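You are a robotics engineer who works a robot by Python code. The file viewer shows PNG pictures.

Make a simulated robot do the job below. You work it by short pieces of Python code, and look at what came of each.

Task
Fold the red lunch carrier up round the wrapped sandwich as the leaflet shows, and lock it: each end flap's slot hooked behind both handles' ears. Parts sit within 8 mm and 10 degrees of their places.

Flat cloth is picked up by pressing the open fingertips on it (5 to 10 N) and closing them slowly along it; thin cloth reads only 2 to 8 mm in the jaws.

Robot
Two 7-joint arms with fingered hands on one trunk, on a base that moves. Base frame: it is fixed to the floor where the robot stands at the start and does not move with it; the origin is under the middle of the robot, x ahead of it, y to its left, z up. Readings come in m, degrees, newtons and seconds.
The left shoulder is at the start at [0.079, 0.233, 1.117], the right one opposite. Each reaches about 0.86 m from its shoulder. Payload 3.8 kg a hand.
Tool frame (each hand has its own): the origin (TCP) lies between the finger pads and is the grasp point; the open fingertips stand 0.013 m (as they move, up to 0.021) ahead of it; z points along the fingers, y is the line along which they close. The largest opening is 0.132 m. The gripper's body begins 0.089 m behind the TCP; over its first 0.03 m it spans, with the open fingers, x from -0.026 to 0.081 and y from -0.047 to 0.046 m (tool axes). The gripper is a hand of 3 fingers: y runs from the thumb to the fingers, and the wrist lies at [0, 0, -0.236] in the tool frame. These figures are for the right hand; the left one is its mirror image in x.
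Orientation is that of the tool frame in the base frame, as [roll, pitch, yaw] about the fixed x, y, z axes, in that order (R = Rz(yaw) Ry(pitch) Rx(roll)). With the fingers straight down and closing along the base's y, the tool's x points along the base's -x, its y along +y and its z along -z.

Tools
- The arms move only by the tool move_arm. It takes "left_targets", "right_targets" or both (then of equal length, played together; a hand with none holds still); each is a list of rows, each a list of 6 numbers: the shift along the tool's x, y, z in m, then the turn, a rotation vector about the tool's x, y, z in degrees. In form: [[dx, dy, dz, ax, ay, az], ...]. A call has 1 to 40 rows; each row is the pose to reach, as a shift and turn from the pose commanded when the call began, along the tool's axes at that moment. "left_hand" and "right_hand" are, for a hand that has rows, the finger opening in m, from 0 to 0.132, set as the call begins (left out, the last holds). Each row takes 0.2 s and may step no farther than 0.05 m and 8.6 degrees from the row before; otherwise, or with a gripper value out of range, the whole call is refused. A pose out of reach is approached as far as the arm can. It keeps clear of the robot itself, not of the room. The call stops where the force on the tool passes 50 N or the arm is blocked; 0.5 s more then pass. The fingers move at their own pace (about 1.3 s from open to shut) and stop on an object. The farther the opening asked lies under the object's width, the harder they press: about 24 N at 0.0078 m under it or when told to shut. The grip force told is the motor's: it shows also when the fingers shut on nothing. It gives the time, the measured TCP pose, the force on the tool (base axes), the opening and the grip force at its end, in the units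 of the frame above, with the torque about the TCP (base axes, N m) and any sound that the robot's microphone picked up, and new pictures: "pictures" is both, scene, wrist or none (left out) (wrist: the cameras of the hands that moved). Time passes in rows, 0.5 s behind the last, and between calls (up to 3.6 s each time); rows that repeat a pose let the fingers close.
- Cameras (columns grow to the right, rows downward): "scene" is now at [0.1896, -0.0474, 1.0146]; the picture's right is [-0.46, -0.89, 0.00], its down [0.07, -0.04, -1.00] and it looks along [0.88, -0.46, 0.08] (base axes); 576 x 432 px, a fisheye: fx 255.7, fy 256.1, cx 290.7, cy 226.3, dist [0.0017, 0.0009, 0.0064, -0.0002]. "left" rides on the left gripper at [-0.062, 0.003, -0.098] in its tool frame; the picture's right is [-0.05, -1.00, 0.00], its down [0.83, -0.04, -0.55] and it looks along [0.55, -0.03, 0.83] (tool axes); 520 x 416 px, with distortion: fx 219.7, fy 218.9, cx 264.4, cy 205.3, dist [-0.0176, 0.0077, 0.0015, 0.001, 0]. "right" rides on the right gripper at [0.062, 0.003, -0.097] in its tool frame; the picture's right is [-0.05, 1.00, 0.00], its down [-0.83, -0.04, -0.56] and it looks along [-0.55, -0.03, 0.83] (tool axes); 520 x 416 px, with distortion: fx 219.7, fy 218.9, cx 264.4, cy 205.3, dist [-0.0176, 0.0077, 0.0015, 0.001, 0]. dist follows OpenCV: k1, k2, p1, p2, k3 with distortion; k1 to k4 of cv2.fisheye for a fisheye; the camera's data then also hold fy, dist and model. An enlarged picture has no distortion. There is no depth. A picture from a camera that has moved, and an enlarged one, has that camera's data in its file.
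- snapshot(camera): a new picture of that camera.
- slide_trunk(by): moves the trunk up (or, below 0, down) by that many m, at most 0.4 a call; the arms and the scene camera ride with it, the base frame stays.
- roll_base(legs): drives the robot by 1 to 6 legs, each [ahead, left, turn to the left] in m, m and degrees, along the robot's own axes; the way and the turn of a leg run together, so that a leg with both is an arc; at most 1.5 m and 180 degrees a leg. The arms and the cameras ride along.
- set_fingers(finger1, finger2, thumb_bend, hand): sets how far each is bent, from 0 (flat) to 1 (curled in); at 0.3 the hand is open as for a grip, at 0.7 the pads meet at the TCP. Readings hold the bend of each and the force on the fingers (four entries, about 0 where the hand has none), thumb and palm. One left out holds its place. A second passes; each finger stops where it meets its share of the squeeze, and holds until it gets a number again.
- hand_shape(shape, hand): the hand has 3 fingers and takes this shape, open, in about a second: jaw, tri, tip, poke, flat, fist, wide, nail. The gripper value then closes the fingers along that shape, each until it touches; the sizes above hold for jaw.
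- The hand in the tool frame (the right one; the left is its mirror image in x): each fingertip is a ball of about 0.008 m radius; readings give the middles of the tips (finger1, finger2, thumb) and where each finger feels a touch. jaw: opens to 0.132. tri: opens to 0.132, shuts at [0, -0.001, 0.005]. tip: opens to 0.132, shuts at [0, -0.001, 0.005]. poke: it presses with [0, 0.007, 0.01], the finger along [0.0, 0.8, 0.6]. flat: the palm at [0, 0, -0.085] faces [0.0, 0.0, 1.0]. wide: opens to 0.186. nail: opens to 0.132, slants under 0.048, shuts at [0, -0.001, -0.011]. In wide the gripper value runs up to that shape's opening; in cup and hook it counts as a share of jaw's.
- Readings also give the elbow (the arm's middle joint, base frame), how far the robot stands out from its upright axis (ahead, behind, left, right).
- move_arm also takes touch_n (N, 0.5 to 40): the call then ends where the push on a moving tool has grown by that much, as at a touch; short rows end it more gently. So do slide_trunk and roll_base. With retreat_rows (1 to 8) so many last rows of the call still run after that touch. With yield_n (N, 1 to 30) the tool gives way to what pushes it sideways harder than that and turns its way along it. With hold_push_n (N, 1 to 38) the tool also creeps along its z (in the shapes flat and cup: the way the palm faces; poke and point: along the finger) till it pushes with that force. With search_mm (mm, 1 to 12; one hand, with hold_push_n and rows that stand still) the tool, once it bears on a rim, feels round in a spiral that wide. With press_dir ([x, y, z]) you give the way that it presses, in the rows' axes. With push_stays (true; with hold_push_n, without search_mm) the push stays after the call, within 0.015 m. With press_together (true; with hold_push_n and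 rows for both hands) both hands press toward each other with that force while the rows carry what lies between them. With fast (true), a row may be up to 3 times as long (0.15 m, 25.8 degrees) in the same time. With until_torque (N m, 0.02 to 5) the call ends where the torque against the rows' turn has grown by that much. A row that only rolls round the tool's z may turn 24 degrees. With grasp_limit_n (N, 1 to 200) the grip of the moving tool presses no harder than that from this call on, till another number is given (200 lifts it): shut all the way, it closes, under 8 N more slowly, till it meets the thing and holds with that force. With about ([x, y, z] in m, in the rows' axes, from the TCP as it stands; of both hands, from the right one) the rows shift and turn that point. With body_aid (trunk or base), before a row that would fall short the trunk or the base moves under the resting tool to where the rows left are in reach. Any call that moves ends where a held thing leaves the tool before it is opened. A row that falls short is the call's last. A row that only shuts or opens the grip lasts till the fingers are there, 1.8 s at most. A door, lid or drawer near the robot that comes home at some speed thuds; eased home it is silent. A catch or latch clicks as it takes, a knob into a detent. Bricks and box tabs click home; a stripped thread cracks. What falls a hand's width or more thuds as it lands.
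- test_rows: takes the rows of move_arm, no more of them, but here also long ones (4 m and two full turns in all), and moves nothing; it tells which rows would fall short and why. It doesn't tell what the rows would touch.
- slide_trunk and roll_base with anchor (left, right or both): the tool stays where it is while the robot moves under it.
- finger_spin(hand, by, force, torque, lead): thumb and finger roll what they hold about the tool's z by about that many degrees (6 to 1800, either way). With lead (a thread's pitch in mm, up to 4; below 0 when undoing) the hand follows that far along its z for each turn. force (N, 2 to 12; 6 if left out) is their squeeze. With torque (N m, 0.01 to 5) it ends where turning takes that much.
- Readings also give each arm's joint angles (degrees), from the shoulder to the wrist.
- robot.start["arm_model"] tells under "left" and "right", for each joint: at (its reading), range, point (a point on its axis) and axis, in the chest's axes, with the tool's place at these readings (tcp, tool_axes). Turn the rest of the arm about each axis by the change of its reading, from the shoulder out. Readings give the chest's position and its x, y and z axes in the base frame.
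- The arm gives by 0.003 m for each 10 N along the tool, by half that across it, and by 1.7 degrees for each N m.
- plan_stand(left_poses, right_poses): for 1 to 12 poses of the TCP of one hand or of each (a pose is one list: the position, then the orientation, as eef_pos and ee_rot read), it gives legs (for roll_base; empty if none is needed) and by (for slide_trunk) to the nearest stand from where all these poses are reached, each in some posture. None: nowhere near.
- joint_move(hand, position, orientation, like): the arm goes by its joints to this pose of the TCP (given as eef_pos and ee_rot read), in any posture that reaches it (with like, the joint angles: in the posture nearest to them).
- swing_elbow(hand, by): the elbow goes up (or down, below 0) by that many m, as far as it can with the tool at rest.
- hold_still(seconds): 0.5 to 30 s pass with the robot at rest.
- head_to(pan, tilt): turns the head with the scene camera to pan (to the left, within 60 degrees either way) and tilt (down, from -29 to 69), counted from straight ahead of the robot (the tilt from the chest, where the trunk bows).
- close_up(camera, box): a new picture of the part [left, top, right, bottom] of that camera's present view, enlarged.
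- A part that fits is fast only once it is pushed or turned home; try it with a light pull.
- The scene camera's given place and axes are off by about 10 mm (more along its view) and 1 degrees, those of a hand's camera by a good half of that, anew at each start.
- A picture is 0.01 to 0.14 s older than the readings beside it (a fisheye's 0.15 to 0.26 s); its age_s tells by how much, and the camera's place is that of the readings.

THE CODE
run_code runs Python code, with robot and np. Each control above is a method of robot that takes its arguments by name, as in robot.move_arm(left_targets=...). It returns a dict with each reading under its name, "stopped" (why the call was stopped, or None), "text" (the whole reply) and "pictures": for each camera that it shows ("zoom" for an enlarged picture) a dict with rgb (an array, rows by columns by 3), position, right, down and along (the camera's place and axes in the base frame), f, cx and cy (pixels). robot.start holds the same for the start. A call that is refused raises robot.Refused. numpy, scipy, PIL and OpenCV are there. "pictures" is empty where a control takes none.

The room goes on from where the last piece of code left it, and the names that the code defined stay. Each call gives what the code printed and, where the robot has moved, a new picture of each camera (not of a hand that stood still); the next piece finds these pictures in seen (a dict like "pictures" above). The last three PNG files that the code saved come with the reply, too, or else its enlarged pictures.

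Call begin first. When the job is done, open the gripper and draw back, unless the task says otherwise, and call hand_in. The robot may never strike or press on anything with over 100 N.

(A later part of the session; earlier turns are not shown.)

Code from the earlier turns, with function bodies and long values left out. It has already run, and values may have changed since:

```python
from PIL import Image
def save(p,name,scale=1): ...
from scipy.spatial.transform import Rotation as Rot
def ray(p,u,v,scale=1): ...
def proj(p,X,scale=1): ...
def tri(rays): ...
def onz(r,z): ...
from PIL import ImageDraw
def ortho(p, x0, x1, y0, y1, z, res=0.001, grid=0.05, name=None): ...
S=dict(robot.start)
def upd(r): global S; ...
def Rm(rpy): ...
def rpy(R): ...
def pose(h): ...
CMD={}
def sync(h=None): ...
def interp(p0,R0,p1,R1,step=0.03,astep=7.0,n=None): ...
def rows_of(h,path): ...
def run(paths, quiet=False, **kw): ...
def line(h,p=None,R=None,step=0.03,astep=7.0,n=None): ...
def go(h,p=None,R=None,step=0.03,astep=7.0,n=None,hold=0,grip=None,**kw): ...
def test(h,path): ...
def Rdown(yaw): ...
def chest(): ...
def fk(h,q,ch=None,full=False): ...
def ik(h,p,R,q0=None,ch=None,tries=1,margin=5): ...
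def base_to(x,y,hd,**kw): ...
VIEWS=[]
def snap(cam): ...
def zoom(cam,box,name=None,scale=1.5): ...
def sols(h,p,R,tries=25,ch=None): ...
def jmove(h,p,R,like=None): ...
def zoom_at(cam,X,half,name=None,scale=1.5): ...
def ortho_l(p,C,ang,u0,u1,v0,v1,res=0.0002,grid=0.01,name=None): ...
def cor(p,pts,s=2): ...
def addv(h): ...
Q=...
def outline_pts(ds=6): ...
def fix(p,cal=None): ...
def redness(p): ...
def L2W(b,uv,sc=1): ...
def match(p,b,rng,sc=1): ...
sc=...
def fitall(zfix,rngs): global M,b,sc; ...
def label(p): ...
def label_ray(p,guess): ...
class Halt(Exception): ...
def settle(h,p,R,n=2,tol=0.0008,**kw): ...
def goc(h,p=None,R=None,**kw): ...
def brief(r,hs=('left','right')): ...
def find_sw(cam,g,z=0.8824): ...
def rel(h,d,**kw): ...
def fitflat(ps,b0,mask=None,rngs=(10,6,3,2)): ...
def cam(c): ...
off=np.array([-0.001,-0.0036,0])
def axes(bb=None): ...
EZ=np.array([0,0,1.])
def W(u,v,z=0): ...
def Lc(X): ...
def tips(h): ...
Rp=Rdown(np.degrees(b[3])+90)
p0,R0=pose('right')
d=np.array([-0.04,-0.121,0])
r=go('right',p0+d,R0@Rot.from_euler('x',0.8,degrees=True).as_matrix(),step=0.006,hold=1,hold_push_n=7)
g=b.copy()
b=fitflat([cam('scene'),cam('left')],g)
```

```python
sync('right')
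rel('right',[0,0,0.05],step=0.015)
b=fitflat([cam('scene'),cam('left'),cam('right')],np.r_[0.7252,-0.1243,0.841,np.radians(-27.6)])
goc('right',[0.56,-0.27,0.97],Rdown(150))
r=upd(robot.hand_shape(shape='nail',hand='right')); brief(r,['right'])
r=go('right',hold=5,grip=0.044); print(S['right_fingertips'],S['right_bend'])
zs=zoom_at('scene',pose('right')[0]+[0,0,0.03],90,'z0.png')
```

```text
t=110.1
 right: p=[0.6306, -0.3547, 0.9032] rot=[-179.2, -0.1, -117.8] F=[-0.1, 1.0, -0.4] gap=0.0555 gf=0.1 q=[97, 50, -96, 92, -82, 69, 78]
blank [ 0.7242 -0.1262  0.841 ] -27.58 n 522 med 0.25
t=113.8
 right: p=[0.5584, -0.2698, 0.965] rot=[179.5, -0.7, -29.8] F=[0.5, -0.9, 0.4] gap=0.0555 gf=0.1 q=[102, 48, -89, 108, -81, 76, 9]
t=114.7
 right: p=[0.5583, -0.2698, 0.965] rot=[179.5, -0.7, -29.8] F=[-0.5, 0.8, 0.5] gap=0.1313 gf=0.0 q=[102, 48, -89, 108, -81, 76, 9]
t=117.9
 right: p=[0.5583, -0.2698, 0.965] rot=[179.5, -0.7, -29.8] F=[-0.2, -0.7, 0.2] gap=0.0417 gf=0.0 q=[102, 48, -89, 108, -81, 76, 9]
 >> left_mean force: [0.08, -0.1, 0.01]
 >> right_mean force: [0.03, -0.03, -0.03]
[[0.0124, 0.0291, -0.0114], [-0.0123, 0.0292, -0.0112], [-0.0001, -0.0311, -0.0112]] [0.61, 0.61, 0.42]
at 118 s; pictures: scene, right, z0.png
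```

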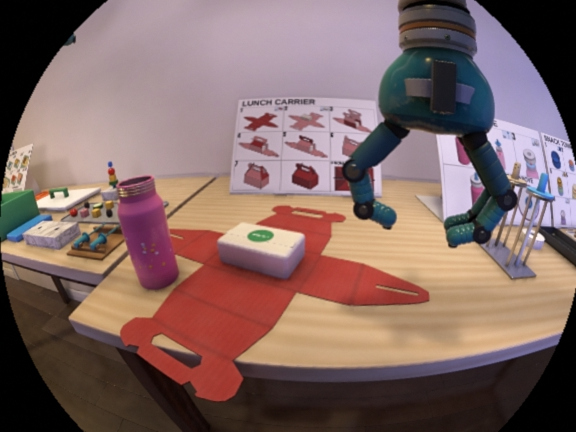

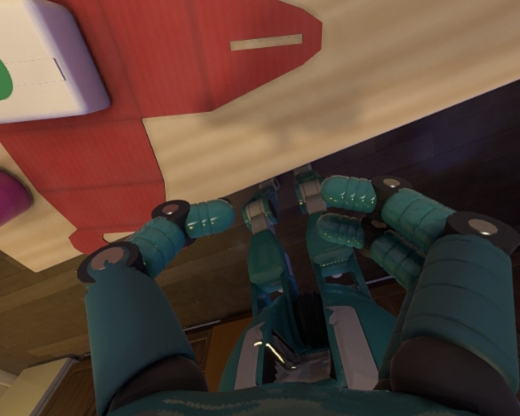

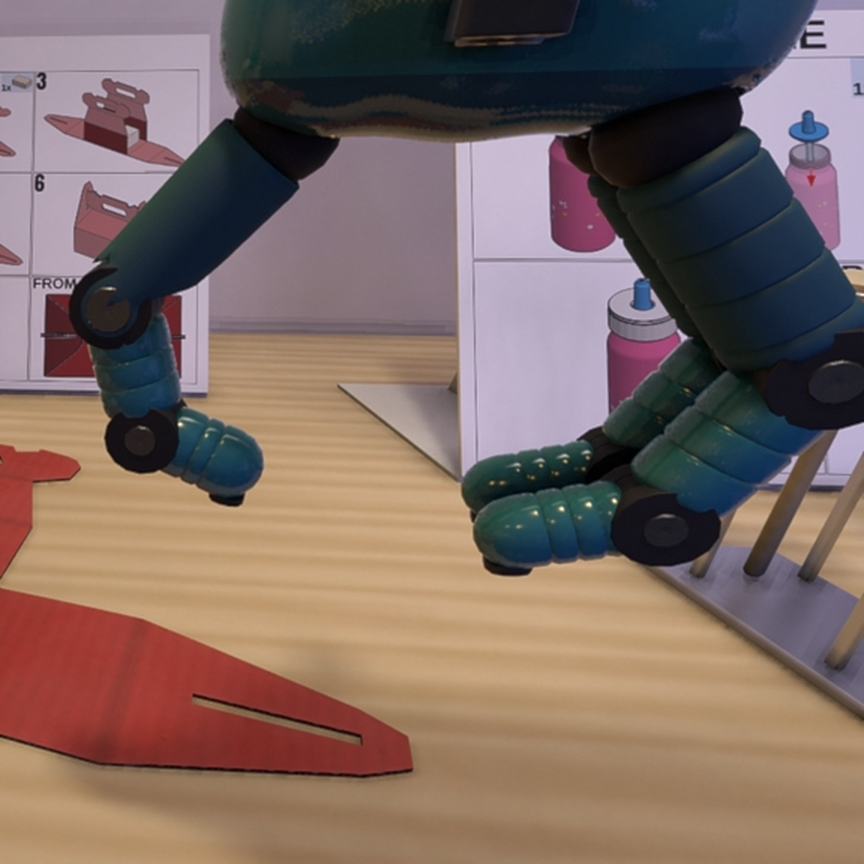

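```python
r=upd(robot.hand_shape(shape='jaw',hand='right'))
goc('right',[0.58,-0.27,1.03],Rdown(100))
r=base_to(0.235,-0.16,-12)
Rp=Rdown(np.degrees(b[3])+90)
goc('right',W(0,0,150),Rp,grip=0.132)
b=fitflat([cam('scene'),cam('left'),cam('right')],b)
print(S['right_fingertips'])
```

```text
t=120.9
 right: p=[0.5768, -0.2686, 1.025] rot=[-179.7, -1.1, -79.7] F=[0.0, -0.2, 0.3] gap=0.132 gf=0.0 q=[110, 49, -89, 102, -73, 80, 54]
t=122.8
 left: p=[0.6388, 0.0687, 1.1788] rot=[-180.0, -0.2, -137.8] F=[0.1, -1.0, 0.1] gap=0.1322 gf=0.0 q=[104, 90, -64, 112, -61, 106, 15]
 right: p=[0.6344, -0.32, 1.0247] rot=[-179.7, -1.1, -82.5] F=[0.1, 0.1, 0.1] gap=0.132 gf=0.1 q=[110, 49, -89, 102, -73, 80, 54]
[0.2327, -0.1578, -12.1] [0.51, 0.28, 0.582, 0.409] [0.2151, -0.1575, 1.1833]
t=124.9
 right: p=[0.7225, -0.1274, 0.9919] rot=[180.0, 0.2, -117.6] F=[0.1, -0.1, -0.1] gap=0.132 gf=0.0 q=[112, 8, -90, 53, -69, 82, 81]
blank [ 0.7248 -0.1258  0.841 ] -27.61 n 644 med 0.37
[[0.0116, 0.0736, 0.0063], [-0.0119, 0.0734, 0.0067], [-0.0004, -0.0741, 0.003]]
at 125 s; pictures: scene, right, left
```

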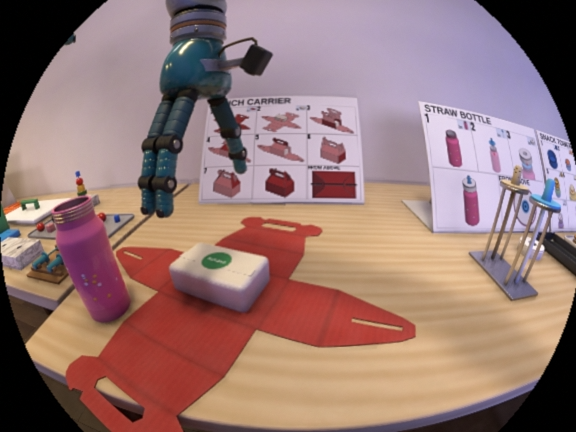

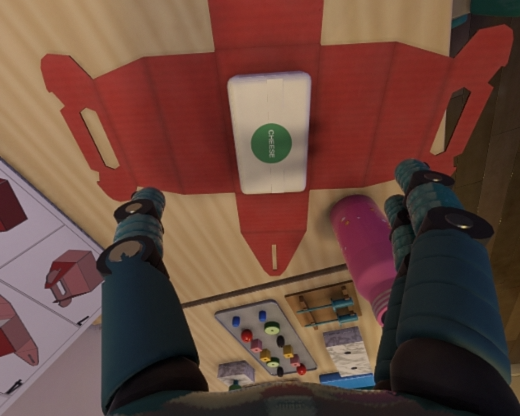

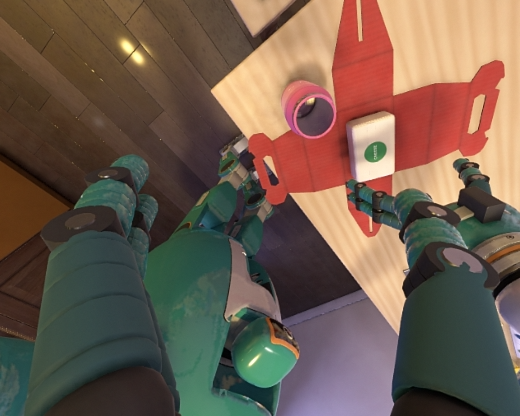

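```python
def Rt(ax,deg): return Rot.from_euler(ax,deg,degrees=True).as_matrix()
Rq=Rp@Rt('x',-1.2)
goc('right',W(-5,0,30),Rq,step=0.02,touch_n=4)
r=go('right',W(-5,0,3),Rq,step=0.003,touch_n=3)
print(Lc(tips('right')))
assert r['stopped'] and Lc(pose('right')[0])[2]<19
r=go('right',hold=6,hold_push_n=9)
p0,R0=pose('right')
r=go('right',p0+[-0.008,-0.024,0],step=0.004,hold_push_n=9)
b2=fitflat([cam('scene'),cam('left')],b); print(b2-b,pose('right')[0]-p0)
```

```text
t=130.2
 right: p=[0.7215, -0.1315, 0.8721] rot=[179.1, -0.2, -117.5] F=[0.0, 0.2, -0.2] gap=0.132 gf=0.1 q=[102, 3, -95, 49, -74, 73, 79]
t=132.4 STOPPED=stopped in row 8 (right hand): the force on the tool changed by as much as was asked; the commanded pose now l
 right: p=[0.7211, -0.1301, 0.854] rot=[179.2, -0.1, -117.6] F=[-0.5, -0.5, 0.7] gap=0.1317 gf=0.0 q=[100, 1, -96, 47, -74, 72, 78]
 >> right_touch: [-, -, [0.0006, -0.0753, 0.0118]]
[[-17.1666 -74.95     7.7485]
 [  6.5354 -75.2394   8.9112]
 [ -5.1258  72.7786   8.965 ]]
t=134.1
 right: p=[0.7208, -0.1291, 0.8531] rot=[179.7, 0.0, -117.5] F=[-1.9, 0.5, 9.2] gap=0.1316 gf=0.1 q=[100, 1, -96, 47, -75, 72, 79]
 >> left_mean force: [0.13, -0.08, -0.23]
 >> right_mean force: [-0.89, 0.23, 7.58]
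 >> right_touch: [[0.0123, 0.0744, 0.0122], [-0.012, 0.074, 0.0123], [0.0003, -0.0757, 0.0112]]
t=135.9
 right: p=[0.7152, -0.1527, 0.8538] rot=[179.6, 0.1, -117.4] F=[1.2, 3.4, 8.0] gap=0.132 gf=0.1 q=[100, 7, -97, 56, -76, 70, 82]
 >> right_touch: [[0.0124, 0.0745, 0.0115], [-0.0103, 0.0734, 0.0127], [-0.0001, -0.0752, 0.0116]]
blank [ 0.7188 -0.1446  0.841 ] -28.42 n 449 med 0.28
[-0.006  -0.0188  0.     -0.014 ] [-0.0056 -0.0236  0.0007]
at 136 s; pictures: scene, right
```

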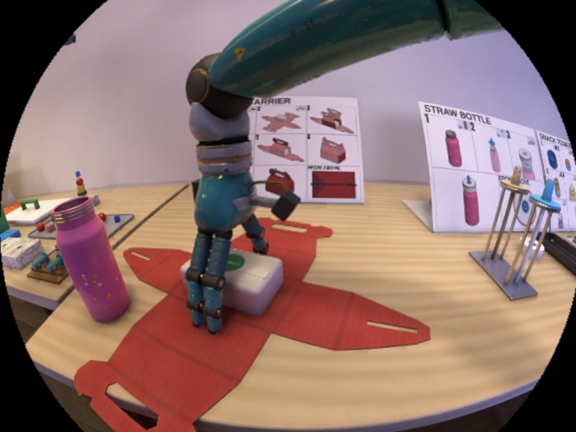

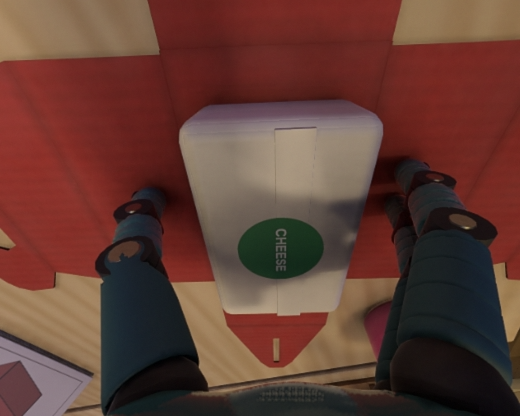

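```python
b=b2
I=ortho(fix(VIEWS[1]),0.4,1.1,-0.8,0.2,0.839,res=0.001)
def drawblank(I,bb,x1=1.1,y1=0.2,res=0.001,col=(255,255,255)):
    d=ImageDraw.Draw(I)
    for su in (1,-1):
        for sv in (1,-1):
            P=L2W(bb,np.array(Q)*[su,sv]/1000,sc); d.line([((y1-p[1])/res,(x1-p[0])/res) for p in P],fill=col)
drawblank(I,np.r_[0.665,-0.262,0.841,np.radians(-60)])
drawblank(I,np.r_[0.665,-0.262,0.841,np.radians(-98)],col=(0,255,0))
I.save('o1.png')
```

```text
at 136 s; pictures: o1.png
```

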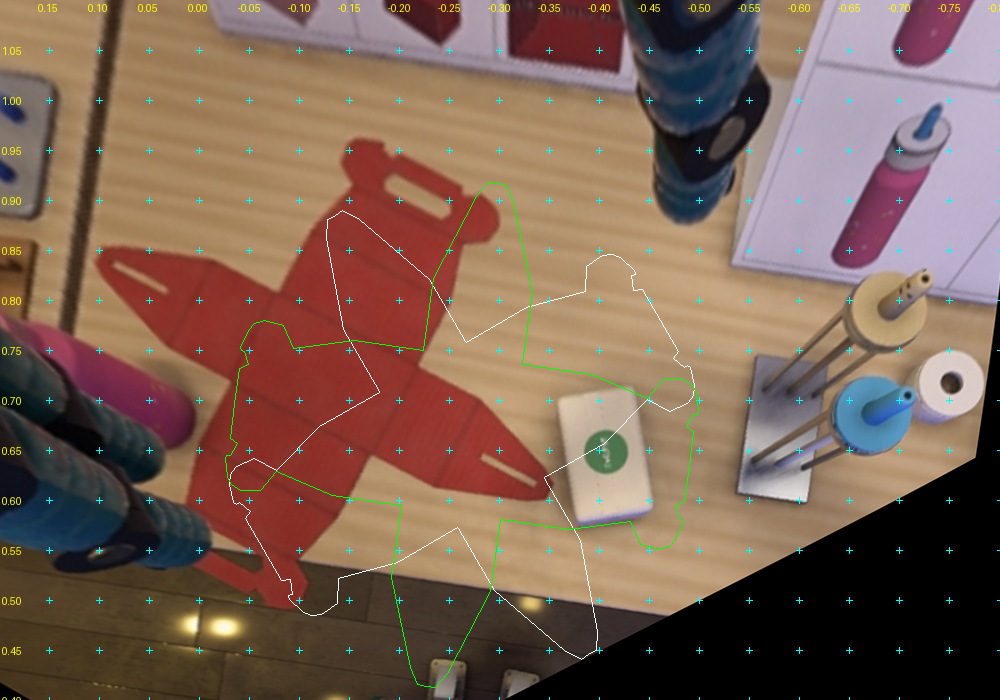

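```python
def Rz(d): return Rt('z',d)
sync('right'); p0,R0=pose('right')
r=go('right',p0+[-0.035,-0.10,0],step=0.006,hold_push_n=9)
g=b.copy(); g[:2]+=(pose('right')[0]-p0)[:2]
b=fitflat([cam('scene'),cam('left')],g)
sync('right'); p0,R0=pose('right')
da=-58-np.degrees(b[3])
r=go('right',p0+np.r_[0.645-b[0],-0.255-b[1],0],Rz(da)@R0,step=0.005,astep=1.5,hold_push_n=9)
g=b.copy(); g[:2]+=(pose('right')[0]-p0)[:2]; g[3]+=np.radians(da)
b=fitflat([cam('scene'),cam('left')],g,rngs=(14,10,6,3,2))
```

```text
t=140.0
 right: p=[0.6793, -0.252, 0.8533] rot=[179.6, 0.3, -117.4] F=[0.5, 3.8, 9.0] gap=0.1311 gf=0.0 q=[99, 27, -100, 82, -80, 64, 87]
 >> right_touch: [[0.0123, 0.0748, 0.0119], [-0.0117, 0.074, 0.0122], [0.0, -0.0756, 0.0113]]
blank [ 0.6845 -0.2429  0.841 ] -28.97 n 436 med 0.26
t=144.4
 right: p=[0.6408, -0.2643, 0.8536] rot=[179.7, 0.3, -146.3] F=[2.2, 1.0, 8.7] gap=0.1317 gf=0.0 q=[101, 32, -103, 94, -83, 60, 123]
 >> right_touch: [[0.0119, 0.0735, 0.0121], [-0.0111, 0.0735, 0.012], [-0.0004, -0.0749, 0.0107]]
blank [ 0.6674 -0.2484  0.841 ] -38.25 n 397 med 0.26
at 144 s; pictures: scene, right
```

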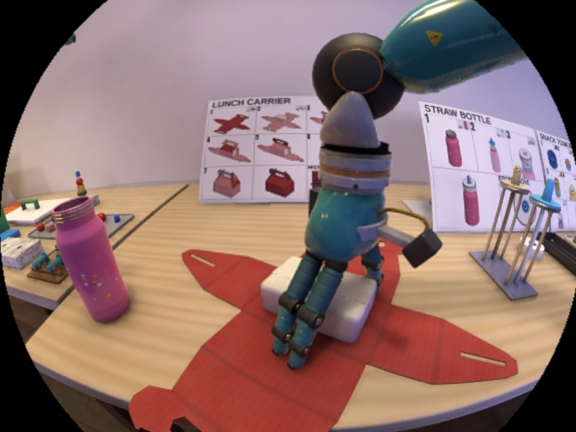

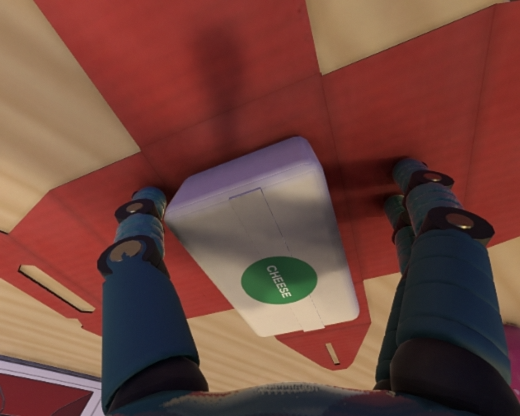

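```python
sync('right'); print(Lc(tips('right')))
rel('right',[0,0,0.06],step=0.015)
goc('right',W(-50,0,150),Rdown(np.degrees(b[3])+90))
pv=cam('right'); b=fitflat([pv,cam('scene')],b,rngs=(5,3,2))
ortho_l(fix(pv),np.r_[b[:2],0.884],np.degrees(b[3]),-0.09,0.09,-0.06,0.06,res=0.0003,name='z0.png')
```

```text
[[-17.8029 -83.9513   7.418 ]
 [  5.4794 -77.6219   7.9504]
 [-51.522   59.4713   9.2142]]
t=146.3
 right: p=[0.6397, -0.2651, 0.9082] rot=[179.2, -0.3, -146.7] F=[1.6, -0.2, 1.0] gap=0.1317 gf=0.1 q=[106, 36, -100, 97, -78, 65, 122]
t=147.4
 right: p=[0.635, -0.2898, 0.9854] rot=[179.1, -0.6, -128.4] F=[-0.2, -0.5, 0.5] gap=0.1317 gf=0.0 q=[110, 43, -94, 100, -72, 73, 101]
blank [ 0.6654 -0.2487  0.841 ] -38.69 n 404 med 0.24
at 147 s; pictures: scene, right, z0.png
```

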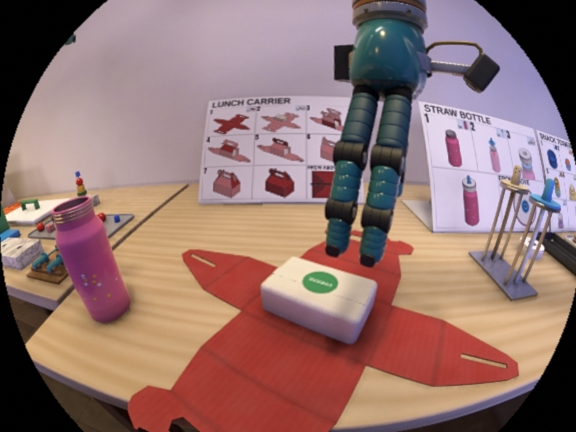

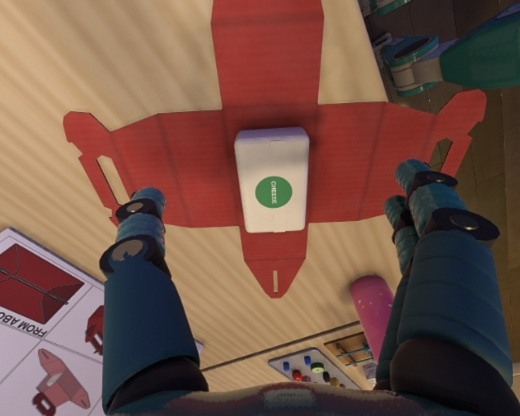

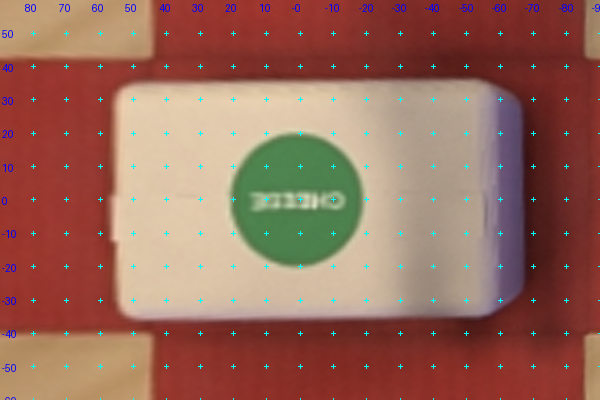

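```python
p1=zoom_at('right',W(0,170),85); p2=zoom_at('right',W(0,-170),85)
A=ortho_l(fix(p1),b[:3],np.degrees(b[3]),-0.1,0.1,0.04,0.24,res=0.0003); B=ortho_l(fix(p2),b[:3],np.degrees(b[3]),-0.1,0.1,-0.24,-0.04,res=0.0003)
save(np.concatenate([np.array(A),np.array(B)],1),'z0.png')
def frame(z,y):
    z=np.array(z,float); z/=np.linalg.norm(z); y=np.array(y,float); y-=z*(y@z); y/=np.linalg.norm(y); return np.stack([np.cross(y,z),y,z],1)
eu,ev=axes()
def chest_at(x,y,hd):
    c,Cc=chest(); X,Y,H=S['robot x, y, heading']; Rr=Rz(hd-H); return np.r_[x,y,0]+Rr@(c-np.r_[X,Y,0]),Rr@Cc
ch=chest_at(0.15,-0.15,-15)
for P,R in [(W(-60,-208,0),frame(eu,EZ)),(W(-60,-50,158),frame(eu,ev)),(W(-60,0,130),frame(eu,ev))]:
    for m,q,e in sols('right',P,R,12,ch)[:4]: print('  ',round(m),q.round(0),e.round(2))
    print()
```

```text
35 [  6.  28. -47. 109. -61.  15.  78.] [ 0.07 -0.52  0.88]
   35 [ 17.  36. -61. 109.  19.   8.   6.] [ 0.12 -0.57  0.91]
   34 [  36.   42.  -84.  109. -102.  -26.  138.] [ 0.21 -0.6   0.96]
   2 [  13.   34.  -56.  109.  162.   -8. -139.] [ 0.11 -0.55  0.9 ]

   32 [  22.   26.  -20.  112.  -92.   37. -139.] [ 0.17 -0.54  0.9 ]
   30 [  89.   57. -116.  114.  -86.  -44. -105.] [ 0.32 -0.63  1.2 ]
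   29 [  91.   56. -118.  114.   95.   45.   75.] [ 0.33 -0.63  1.21]
   14 [ 41.  53. -53. 114. -10.   5. 158.] [ 0.22 -0.65  1.02]

   43 [ 65.  57. -86. 101.  62.  27.  98.] [ 0.28 -0.65  1.11]
   20 [ 23.  -3.   8.  99.  76. -71.  25.] [ 0.21 -0.4   0.88]
   19 [ 43.  51. -54. 101.  -5.  15. 153.] [ 0.23 -0.64  1.02]
   2 [  30.  -21.   30.  100. -118.   90. -162.] [ 0.24 -0.31  0.9 ]
at 147 s; pictures: z0.png
```

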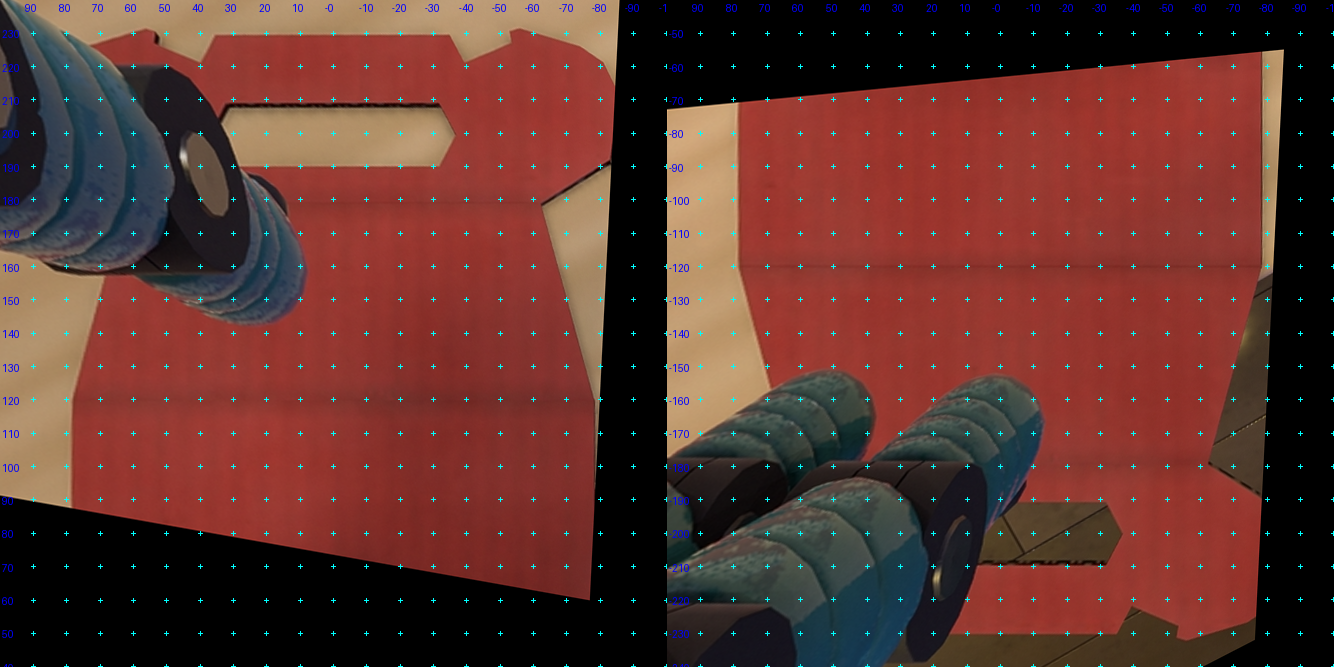

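```python
HL=[(62.5,0),(83.5,13),(86,33),(81.5,43),(74,48),(56,53),(53,52),(53,48),(39.5,43),(35.5,51)]
def chain(s,a,h0,L):
    P=[np.array([s*h0,-0.75])]; ph=0; D=[]
    for ai,l in zip(a,L):
        ph+=np.radians(ai); d=np.array([s*np.cos(ph),np.sin(ph)]); D.append(d); P.append(P[-1]+l*d)
    return P,D
def side_pt(s,a,k,u,t):
    P,D=chain(s,a,50,[70,59,51]); x=P[k]+t*D[k]; return np.array([u,x[0],x[1]])
def end_pt(s,a,k,v,t):
    P,D=chain(s,a,79.5,[70.5,103]); x=P[k]+t*D[k]; return np.array([x[0],v,x[1]])
def sym(h): return h+[(-u,t) for u,t in h[::-1]]
def polys(st):
    out=[[np.array([u,v,0.]) for u,v in [(79,50),(-79,50),(-79,-50),(79,-50)]]]
    for s,k in ((1,'F'),(-1,'N')):
        if k not in st: continue
        a=st[k]
        for j,pl in ((0,sym([(78.3,0),(78.3,70)])),(1,sym([(78.3,0),(62.5,59)])),(2,sym(HL)),(2,sym([(32,11),(37,20.5),(32,30)]))):
            out.append([side_pt(s,a,j,u,t) for u,t in pl])
    for s,k in ((1,'L'),(-1,'R')):
        if k not in st: continue
        a=st[k]
        for j,pl in ((0,sym([(49.7,0),(49.7,70.5)])),(1,sym([(49.7,0),(18.7,87),(9,103)])),(1,sym([(3.2,26.5),(3.2,87)]))):
            out.append([end_pt(s,a,j,u,t) for u,t in pl])
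    return out
ST={'F':[0,0,0],'N':[0,0,0],'L':[0,0],'R':[0,0]}
def overlay(p,st=None,name=None,scale=2,col=(0,255,255)):
    st=st or ST; q=fix(p)
    I=Image.fromarray(np.asarray(p['rgb']).astype(np.uint8)); I=I.resize((int(I.width*scale),int(I.height*scale)),Image.BICUBIC); d=ImageDraw.Draw(I)
    for pl in polys(st):
        pl=pl+pl[:1]
        for a,c in zip(pl[:-1],pl[1:]):
            X=np.array([W(*(a+(c-a)*t)) for t in np.linspace(0,1,6)])
            cs=((X-q['position'])@q['along'])/np.linalg.norm(X-q['position'],axis=1)
            if cs.min()<(0.05 if q.get('model')=='fisheye' else 0.4): continue
            d.line([tuple(x) for x in proj(q,X,scale)],fill=col)
    if name: I.save(name)
    return I
goc('right',[0.62,-0.38,1.10],Rdown(90))
r=base_to(0.14,-0.17,-10)
def Rside(s,tilt):
    # fingers on the outer side of flap s; wrist leaning outward by tilt
    eu,ev=axes(); t=np.radians(tilt); o=s*ev
    return frame(-EZ*np.cos(t)-o*np.sin(t), o*np.cos(t)-EZ*np.sin(t))
for tl in (0,20,30):
  for P in (W(0,-225,0),W(0,-170,120),W(0,-20,160)):
    e,q=ik('left',P,Rside(-1,tl))[0]; print(tl,round(e,2),q.round(0),fk('left',q,full=True)[2][3])
```

```text
t=149.3
 right: p=[0.6206, -0.3811, 1.0944] rot=[179.4, 0.3, -90.4] F=[0.0, -0.2, 0.8] gap=0.1317 gf=0.1 q=[114, 60, -86, 102, -66, 87, 53]
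t=151.4
 left: p=[0.5359, 0.0707, 1.18] rot=[-179.9, -0.1, -135.7] F=[0.3, 0.4, 0.4] gap=0.1322 gf=0.0 q=[105, 90, -64, 112, -61, 107, 15]
 right: p=[0.5361, -0.3801, 1.0942] rot=[179.4, 0.3, -88.3] F=[0.6, 0.3, -0.1] gap=0.1317 gf=0.0 q=[114, 60, -86, 103, -66, 87, 53]
[0.1378, -0.1721, -9.9] [0.512, 0.28, 0.582, 0.463] [0.1228, -0.1708, 1.1824]
0 0.0 [  73.   52.  -79.  123. -107.   81.   58.] [0.4958 0.1853 1.1339]
0 0.0 [ 91.  52. -76. 115. -87.  85.  53.] [0.5122 0.1546 1.2232]
0 0.0 [101.  33. -79.  73. -81.  88.  32.] [0.5255 0.0356 1.2428]
20 0.0 [  58.   58.  -72.  137. -134.   78.   64.] [0.4534 0.2388 1.0913]
20 0.0 [  81.   59.  -68.  133. -109.   79.   63.] [0.4918 0.206  1.19  ]
20 0.0 [  94.   44.  -74.   98. -100.   75.   47.] [0.5237 0.1065 1.2258]
30 1.01 [ 102.   53. -127.  139. -159.   52.  109.] [0.5093 0.1526 1.2512]
30 0.0 [ 140.   46. -142.  139. -145.   30.  120.] [0.4425 0.0822 1.4238]
30 0.0 [  88.   47.  -70.  108. -113.   72.   53.] [0.5192 0.134  1.2014]
at 151 s; pictures: scene, right, left
```

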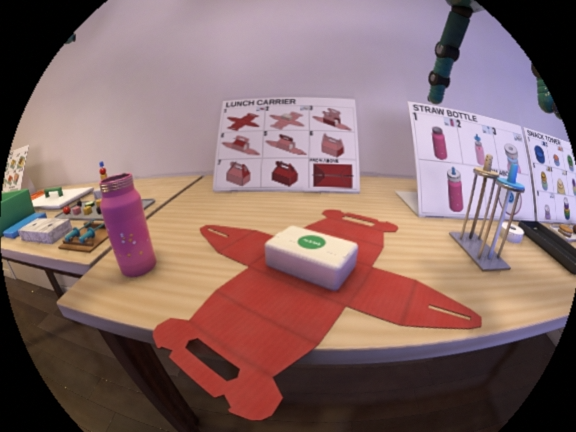

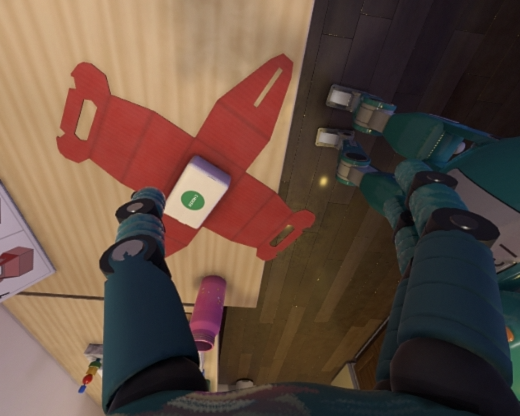

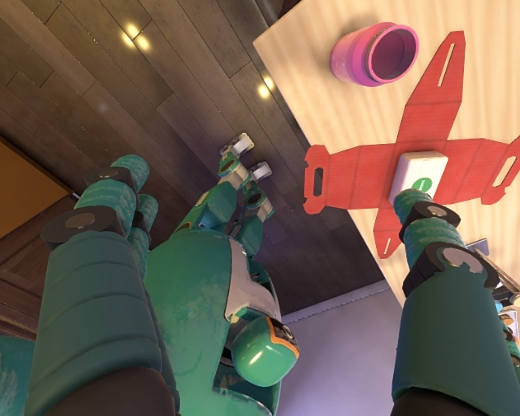

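```python
goc('left',W(0,-215,220),Rside(-1,0))
goc('left',W(0,-215,110),Rside(-1,0))
FT={}
for f in (0.0,0.15,0.3,0.5,0.7,0.8,0.9,1.0):
    r=upd(robot.set_fingers(finger1=f,finger2=f,thumb_bend=0.1 if f>0.3 else f,hand='left')); FT[f]=S['left_fingertips']; print(f,S['left_fingertips'],S['left_bend'])
r=upd(robot.set_fingers(finger1=0.8,finger2=0.8,thumb_bend=0.1,hand='left'))
zs=zoom_at('scene',pose('left')[0]+[0,0,0.02],110,'z0.png')
```

```text
t=153.5
 left: p=[0.4986, -0.115, 1.0604] rot=[179.8, -0.1, -128.5] F=[-0.8, -0.4, 0.4] gap=0.1322 gf=0.0 q=[102, 61, -72, 122, -72, 89, 55]
t=154.7
 left: p=[0.4988, -0.116, 0.9511] rot=[179.9, -0.1, -128.5] F=[0.3, -0.5, 0.0] gap=0.1322 gf=0.1 q=[92, 57, -80, 125, -88, 81, 58]
0.0 [[-0.0116, 0.1031, -0.0121], [0.0116, 0.1026, -0.0122], [-0.0002, -0.0958, -0.0095]] [0.0, 0.0, 0.0]
0.15 [[-0.0123, 0.0908, -0.0024], [0.0118, 0.091, -0.0034], [0.0, -0.0907, -0.0035]] [0.13, 0.13, 0.14]
0.3 [[-0.0119, 0.0736, 0.0042], [0.0121, 0.0733, 0.0055], [0.0002, -0.0751, 0.004]] [0.3, 0.3, 0.27]
0.5 [[-0.0126, 0.0469, 0.0061], [0.0116, 0.0471, 0.0071], [-0.0004, -0.0917, -0.006]] [0.46, 0.46, 0.3]
0.7 [[-0.0127, 0.009, 0.0049], [0.0114, 0.0085, 0.0049], [-0.0001, -0.0956, -0.0071]] [0.7, 0.7, 0.23]
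0.8 [[-0.0123, -0.0079, -0.0093], [0.0114, -0.0089, -0.0089], [0.0005, -0.0923, -0.0072]] [0.8, 0.8, 0.26]
0.9 [[-0.0119, -0.0177, -0.0256], [0.0122, -0.0178, -0.0254], [0.0009, -0.0918, -0.0053]] [0.9, 0.9, 0.17]
1.0 [[-0.0124, -0.0217, -0.0428], [0.012, -0.022, -0.0421], [0.0009, -0.0918, -0.0053]] [0.99, 0.99, 0.16]
at 164 s; pictures: scene, left, z0.png
```

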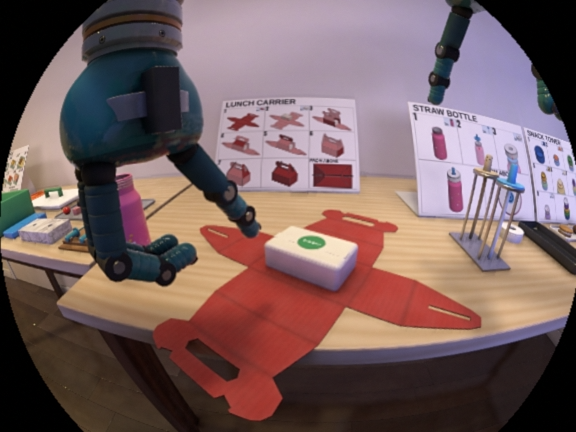

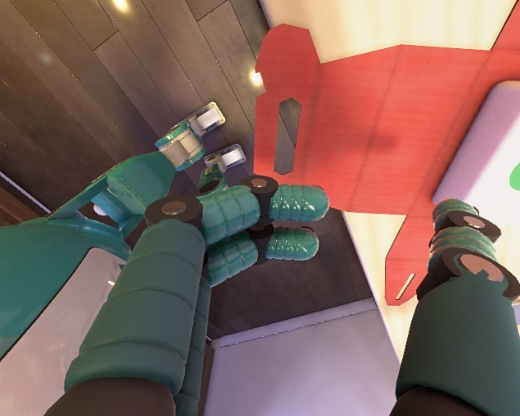

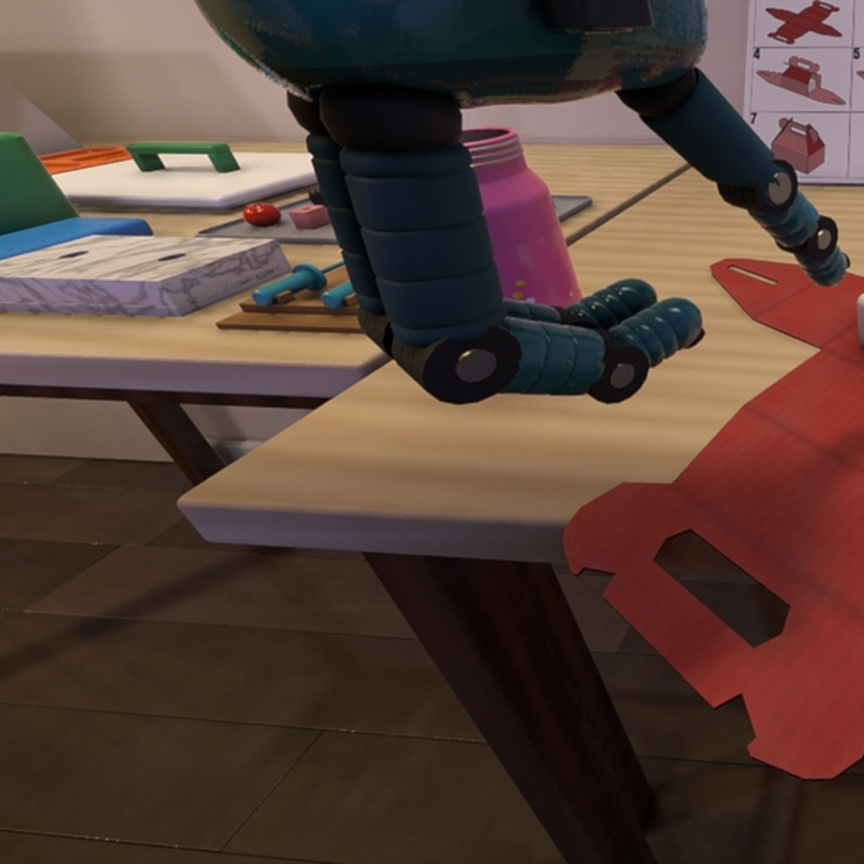

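```python
r=upd(robot.set_fingers(finger1=0.7,finger2=0.7,thumb_bend=0.0,hand='left')); print(S['left_fingertips'])
def ftip(h): t=np.array(S[h+'_fingertips']); return (t[0]+t[1])/2
def at_tip(h,X,R): return np.array(X)-R@ftip(h)
def flap_pt(s,th,rho=169,off=-9.5,u=0):
    t=np.radians(th); d=np.array([s*np.cos(t),np.sin(t)]); n=np.array([-s*np.sin(t),np.cos(t)])
    x=np.array([s*50,-0.75])+rho*d+off*n; return W(u,x[0],x[1])
def arc(h,s,t0,t1,R,d=3,**kw):
    n=int(np.ceil(abs(t1-t0)/d)); return [(at_tip(h,flap_pt(s,t,**kw),R),R) for t in np.linspace(t0,t1,n+1)[1:]]
RL=Rside(-1,10)
goc('left',at_tip('left',W(0,-255,50),RL),RL,step=0.02)
goc('left',at_tip('left',W(0,-255,-18),RL),RL,step=0.015,touch_n=3)
b=fitflat([cam('scene'),cam('right')],b,rngs=(6,3,2))
goc('left',at_tip('left',W(0,-219,-18),RL),RL,step=0.01,touch_n=3)
print(Lc(tips('left')))
r=run({'left':arc('left',-1,-2,45,RL)}); print(Lc(tips('left')),S['left_finger forces'])
ST['N']=[45,0,0]
overlay(cam('left'),name='z0.png',scale=1.6); overlay(cam('scene'),name='z1.png',scale=1.6)
```

```text
[[-0.0119, 0.0061, 0.0038], [0.0126, 0.0063, 0.0039], [-0.0002, -0.0956, -0.0084]]
t=167.1
 left: p=[0.4717, -0.0919, 0.8955] rot=[-170.1, 0.0, -128.5] F=[1.1, 0.0, 0.0] gap=0.0953 gf=0.0 q=[84, 63, -85, 139, -111, 73, 69]
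t=170.1
 left: p=[0.4726, -0.0923, 0.8283] rot=[-170.1, 0.0, -128.5] F=[1.2, -0.4, -0.1] gap=0.0944 gf=0.0 q=[76, 58, -90, 134, -122, 70, 69]
blank [ 0.6657 -0.2482  0.841 ] -38.51 n 457 med 0.25
t=171.9
 left: p=[0.5014, -0.115, 0.8297] rot=[-170.1, 0.0, -128.5] F=[0.7, -0.4, -0.4] gap=0.0944 gf=0.0 q=[78, 55, -89, 127, -118, 69, 65]
[[  13.6371 -219.0754  -17.4899]
 [  -9.7628 -218.231   -17.6479]
 [   2.1578 -114.6612   17.0762]]
t=175.6
 left: p=[0.5345, -0.1441, 0.9585] rot=[-170.1, 0.0, -128.5] F=[-0.3, -0.3, -0.2] gap=0.0944 gf=0.4 q=[92, 57, -79, 124, -96, 76, 59]
 >> left_touch: [[-0.0122, 0.0016, 0.0009], -, -]
[[  11.4772 -175.0554  111.3101]
 [ -11.9227 -174.2111  111.1521]
 [  -0.0021  -70.6413  145.8762]] [0.3, 0.3, 0.1, 0.1, 0.0, 0.1]
at 176 s; pictures: scene, left, z0.png, z1.png
```

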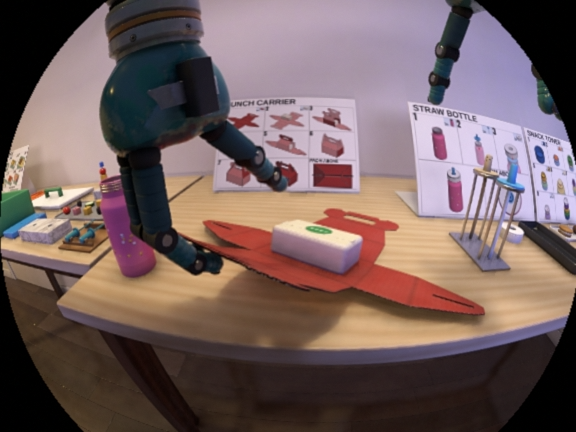

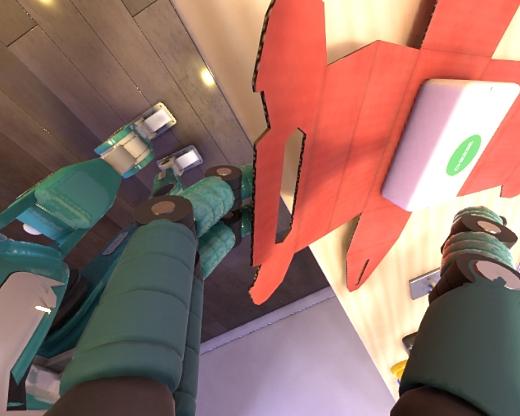

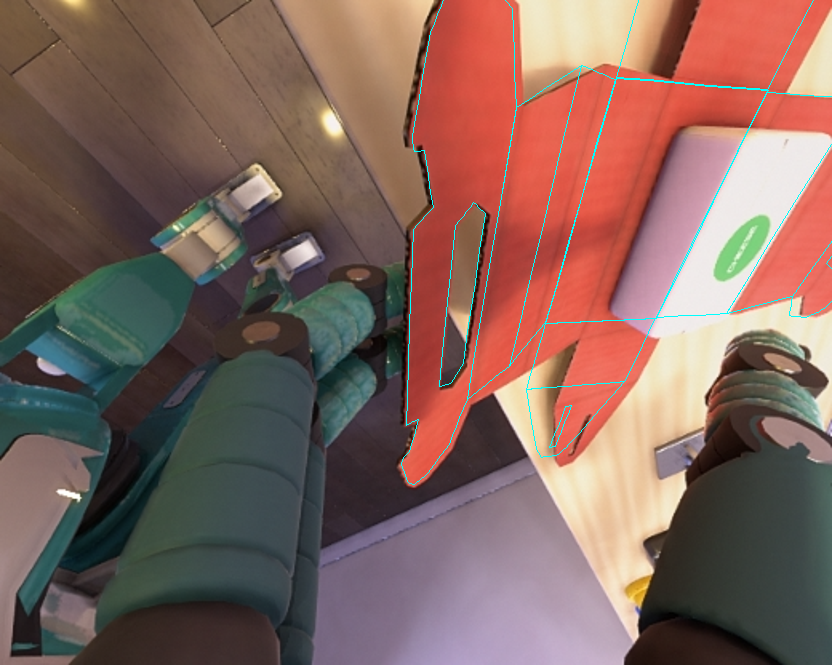

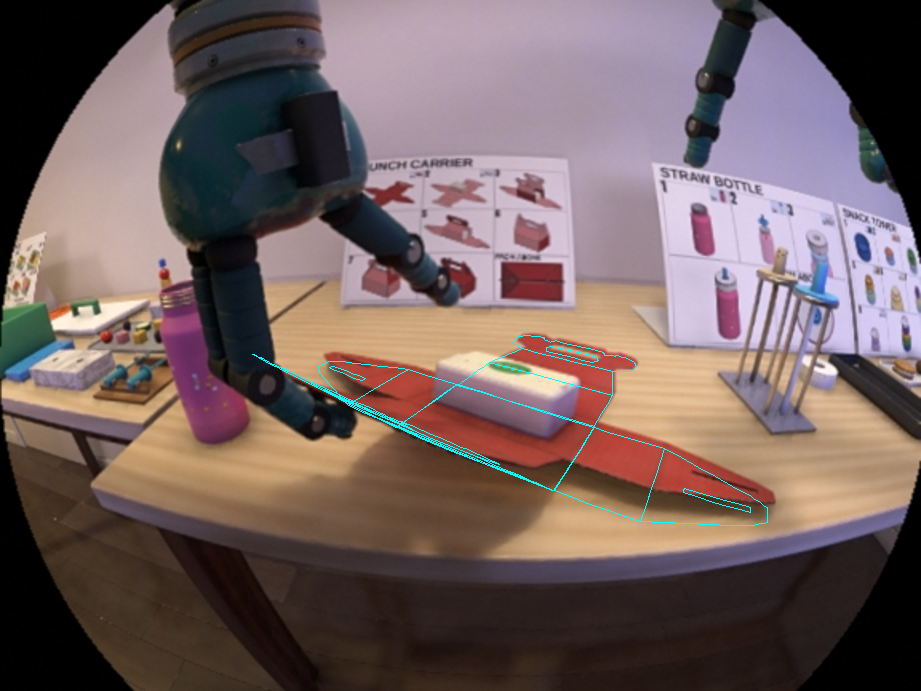

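```python
r=run({'left':arc('left',-1,45,-2,RL,d=2.5)})
goc('left',at_tip('left',W(0,-255,-18),RL),RL,step=0.01)
pr=cam('right'); ps=cam('scene')
b=fitflat([ps,pr],b,mask=lambda P:P[:,1]>-0.05,rngs=(6,3,2))
ST['N']=[0,0,0]
overlay(cam('left'),name='z0.png',scale=1.6); overlay(cam('scene'),name='z1.png',scale=1.6)
print(Lc(tri([label_ray(pr,W(0,0,43))[0],label_ray(ps,W(0,0,43))[0]])[0]))
```

```text
t=179.9
 left: p=[0.5003, -0.1161, 0.83] rot=[-170.1, 0.1, -128.7] F=[-0.1, -1.0, 0.2] gap=0.0949 gf=0.1 q=[78, 55, -89, 127, -118, 69, 66]
t=181.3
 left: p=[0.4724, -0.0943, 0.8291] rot=[-170.1, 0.1, -128.7] F=[0.1, 0.4, 0.2] gap=0.0949 gf=0.0 q=[76, 58, -90, 134, -122, 70, 69]
blank [ 0.6747 -0.2544  0.841 ] -38.64 n 323 med 0.29
[ 0.2738 -0.3187 42.9811]
at 181 s; pictures: scene, left, z0.png, z1.png
```

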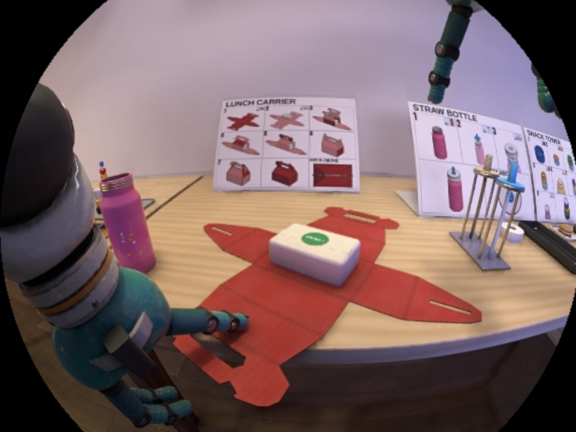

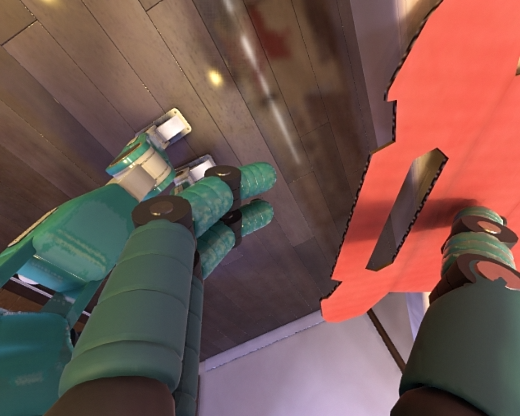

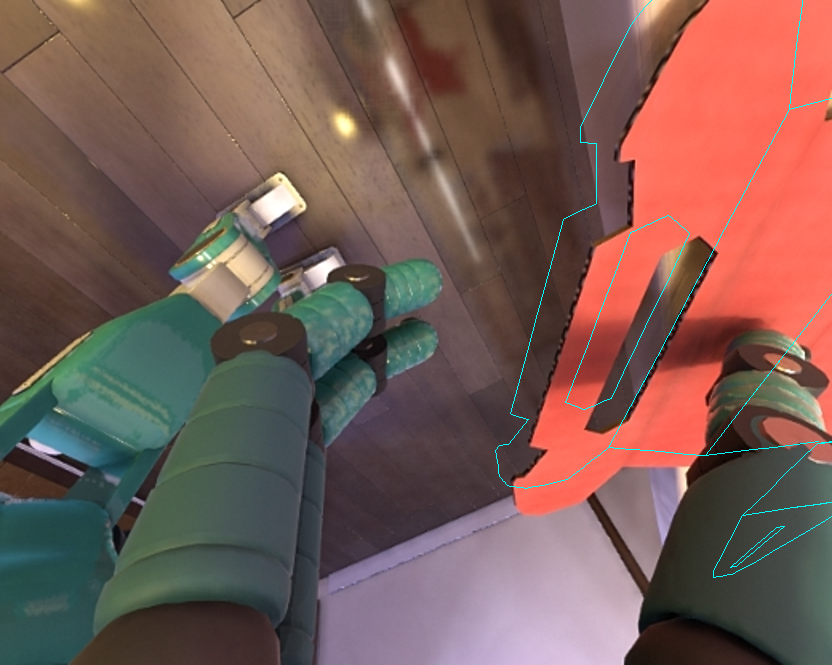

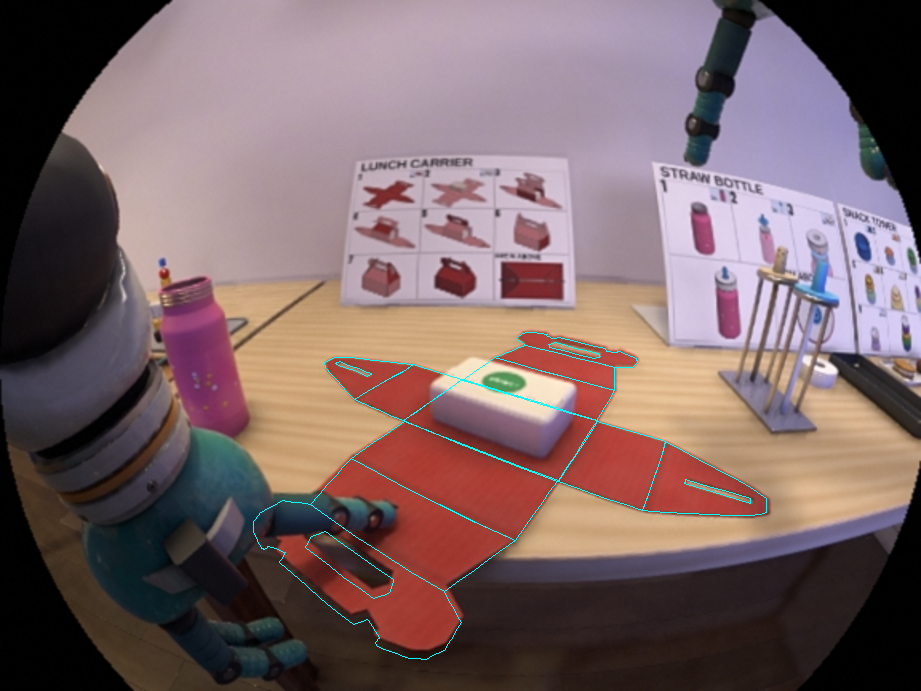

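```python
Rp=Rdown(np.degrees(b[3])+90)@Rt('x',-0.8)
goc('right',W(-130,0,120),Rp,grip=0.058)
goc('right',W(-130,0,28),Rp,step=0.02,touch_n=4)
r=go('right',W(-130,0,5),Rp,step=0.003,touch_n=3)
print(Lc(tips('right')))
assert r['stopped'] and Lc(pose('right')[0])[2]<19
r=go('right',hold=6,hold_push_n=12,push_stays=True)
goc('left',at_tip('left',W(0,-219,-18),RL),RL,step=0.01,touch_n=3)
r=run({'left':arc('left',-1,-2,50,RL)}); print(Lc(tips('left')),S['left_finger forces'],S['right_ft_force'])
ST['N']=[50,0,0]
overlay(cam('right'),name='z0.png',scale=1.6); overlay(cam('left'),name='z1.png',scale=1.6)
```

```text
t=183.8
 right: p=[0.5947, -0.3552, 0.9631] rot=[179.1, 0.2, -128.7] F=[1.0, 0.1, 0.5] gap=0.0568 gf=0.1 q=[105, 48, -95, 92, -74, 74, 91]
t=188.1
 right: p=[0.593, -0.3567, 0.8722] rot=[179.1, 0.2, -128.7] F=[-0.5, -0.5, -0.1] gap=0.0573 gf=0.1 q=[97, 43, -100, 89, -80, 65, 92]
t=190.1 STOPPED=stopped in row 7 (right hand): the force on the tool changed by as much as was asked; the commanded pose now l
 right: p=[0.5939, -0.3552, 0.856] rot=[179.2, 0.1, -128.7] F=[-0.3, -0.7, -0.1] gap=0.0573 gf=0.0 q=[96, 42, -100, 88, -82, 64, 92]
 >> right_touch: [-, -, [0.0008, -0.0423, 0.0141]]
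[[-141.5282  -37.3532   10.5968]
 [-117.3283  -36.1381    9.9224]
 [-129.0059   37.965    10.4674]]
t=191.8
 right: p=[0.5942, -0.355, 0.8556] rot=[179.4, 0.2, -128.8] F=[-0.8, -2.3, 12.3] gap=0.0572 gf=0.1 q=[96, 42, -100, 88, -82, 64, 92]
 >> left_mean force: [-0.15, -0.15, 0.04]
 >> right_mean force: [-1.11, -1.29, 11.17]
 >> right_still pressing with: 12
 >> right_touch: [[0.012, 0.0368, 0.0151], [-0.0103, 0.0361, 0.0154], [0.0007, -0.0417, 0.0138]]
t=194.1
 left: p=[0.5092, -0.1215, 0.8301] rot=[-170.1, 0.1, -128.7] F=[-0.2, -0.6, 0.5] gap=0.0948 gf=0.0 q=[78, 54, -88, 125, -117, 69, 64]
 >> right_still pressing with: 12
 >> right_touch: [[0.0118, 0.0371, 0.015], [-0.0105, 0.039, 0.0147], [0.0012, -0.0415, 0.0141]]
t=198.9
 left: p=[0.5503, -0.1564, 0.9687] rot=[-170.1, 0.1, -128.7] F=[-0.3, 0.3, -1.1] gap=0.0942 gf=0.6 q=[93, 55, -78, 119, -94, 77, 56]
 >> left_touch: [-, [0.0114, 0.002, 0.0031], -]
 >> right_still pressing with: 12
 >> right_touch: [[0.0118, 0.0374, 0.0142], [-0.01, 0.039, 0.0146], [0.001, -0.043, 0.0139]]
[[  10.1998 -166.4865  120.2101]
 [ -12.2013 -166.6472  120.9591]
 [  -1.2695  -62.8839  155.8355]] [0.0, 0.6, 0.0, 0.0, 0.0, 0.0] [-0.9, -1.5, 11.9]
at 199 s; pictures: scene, right, left, z0.png, z1.png
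```

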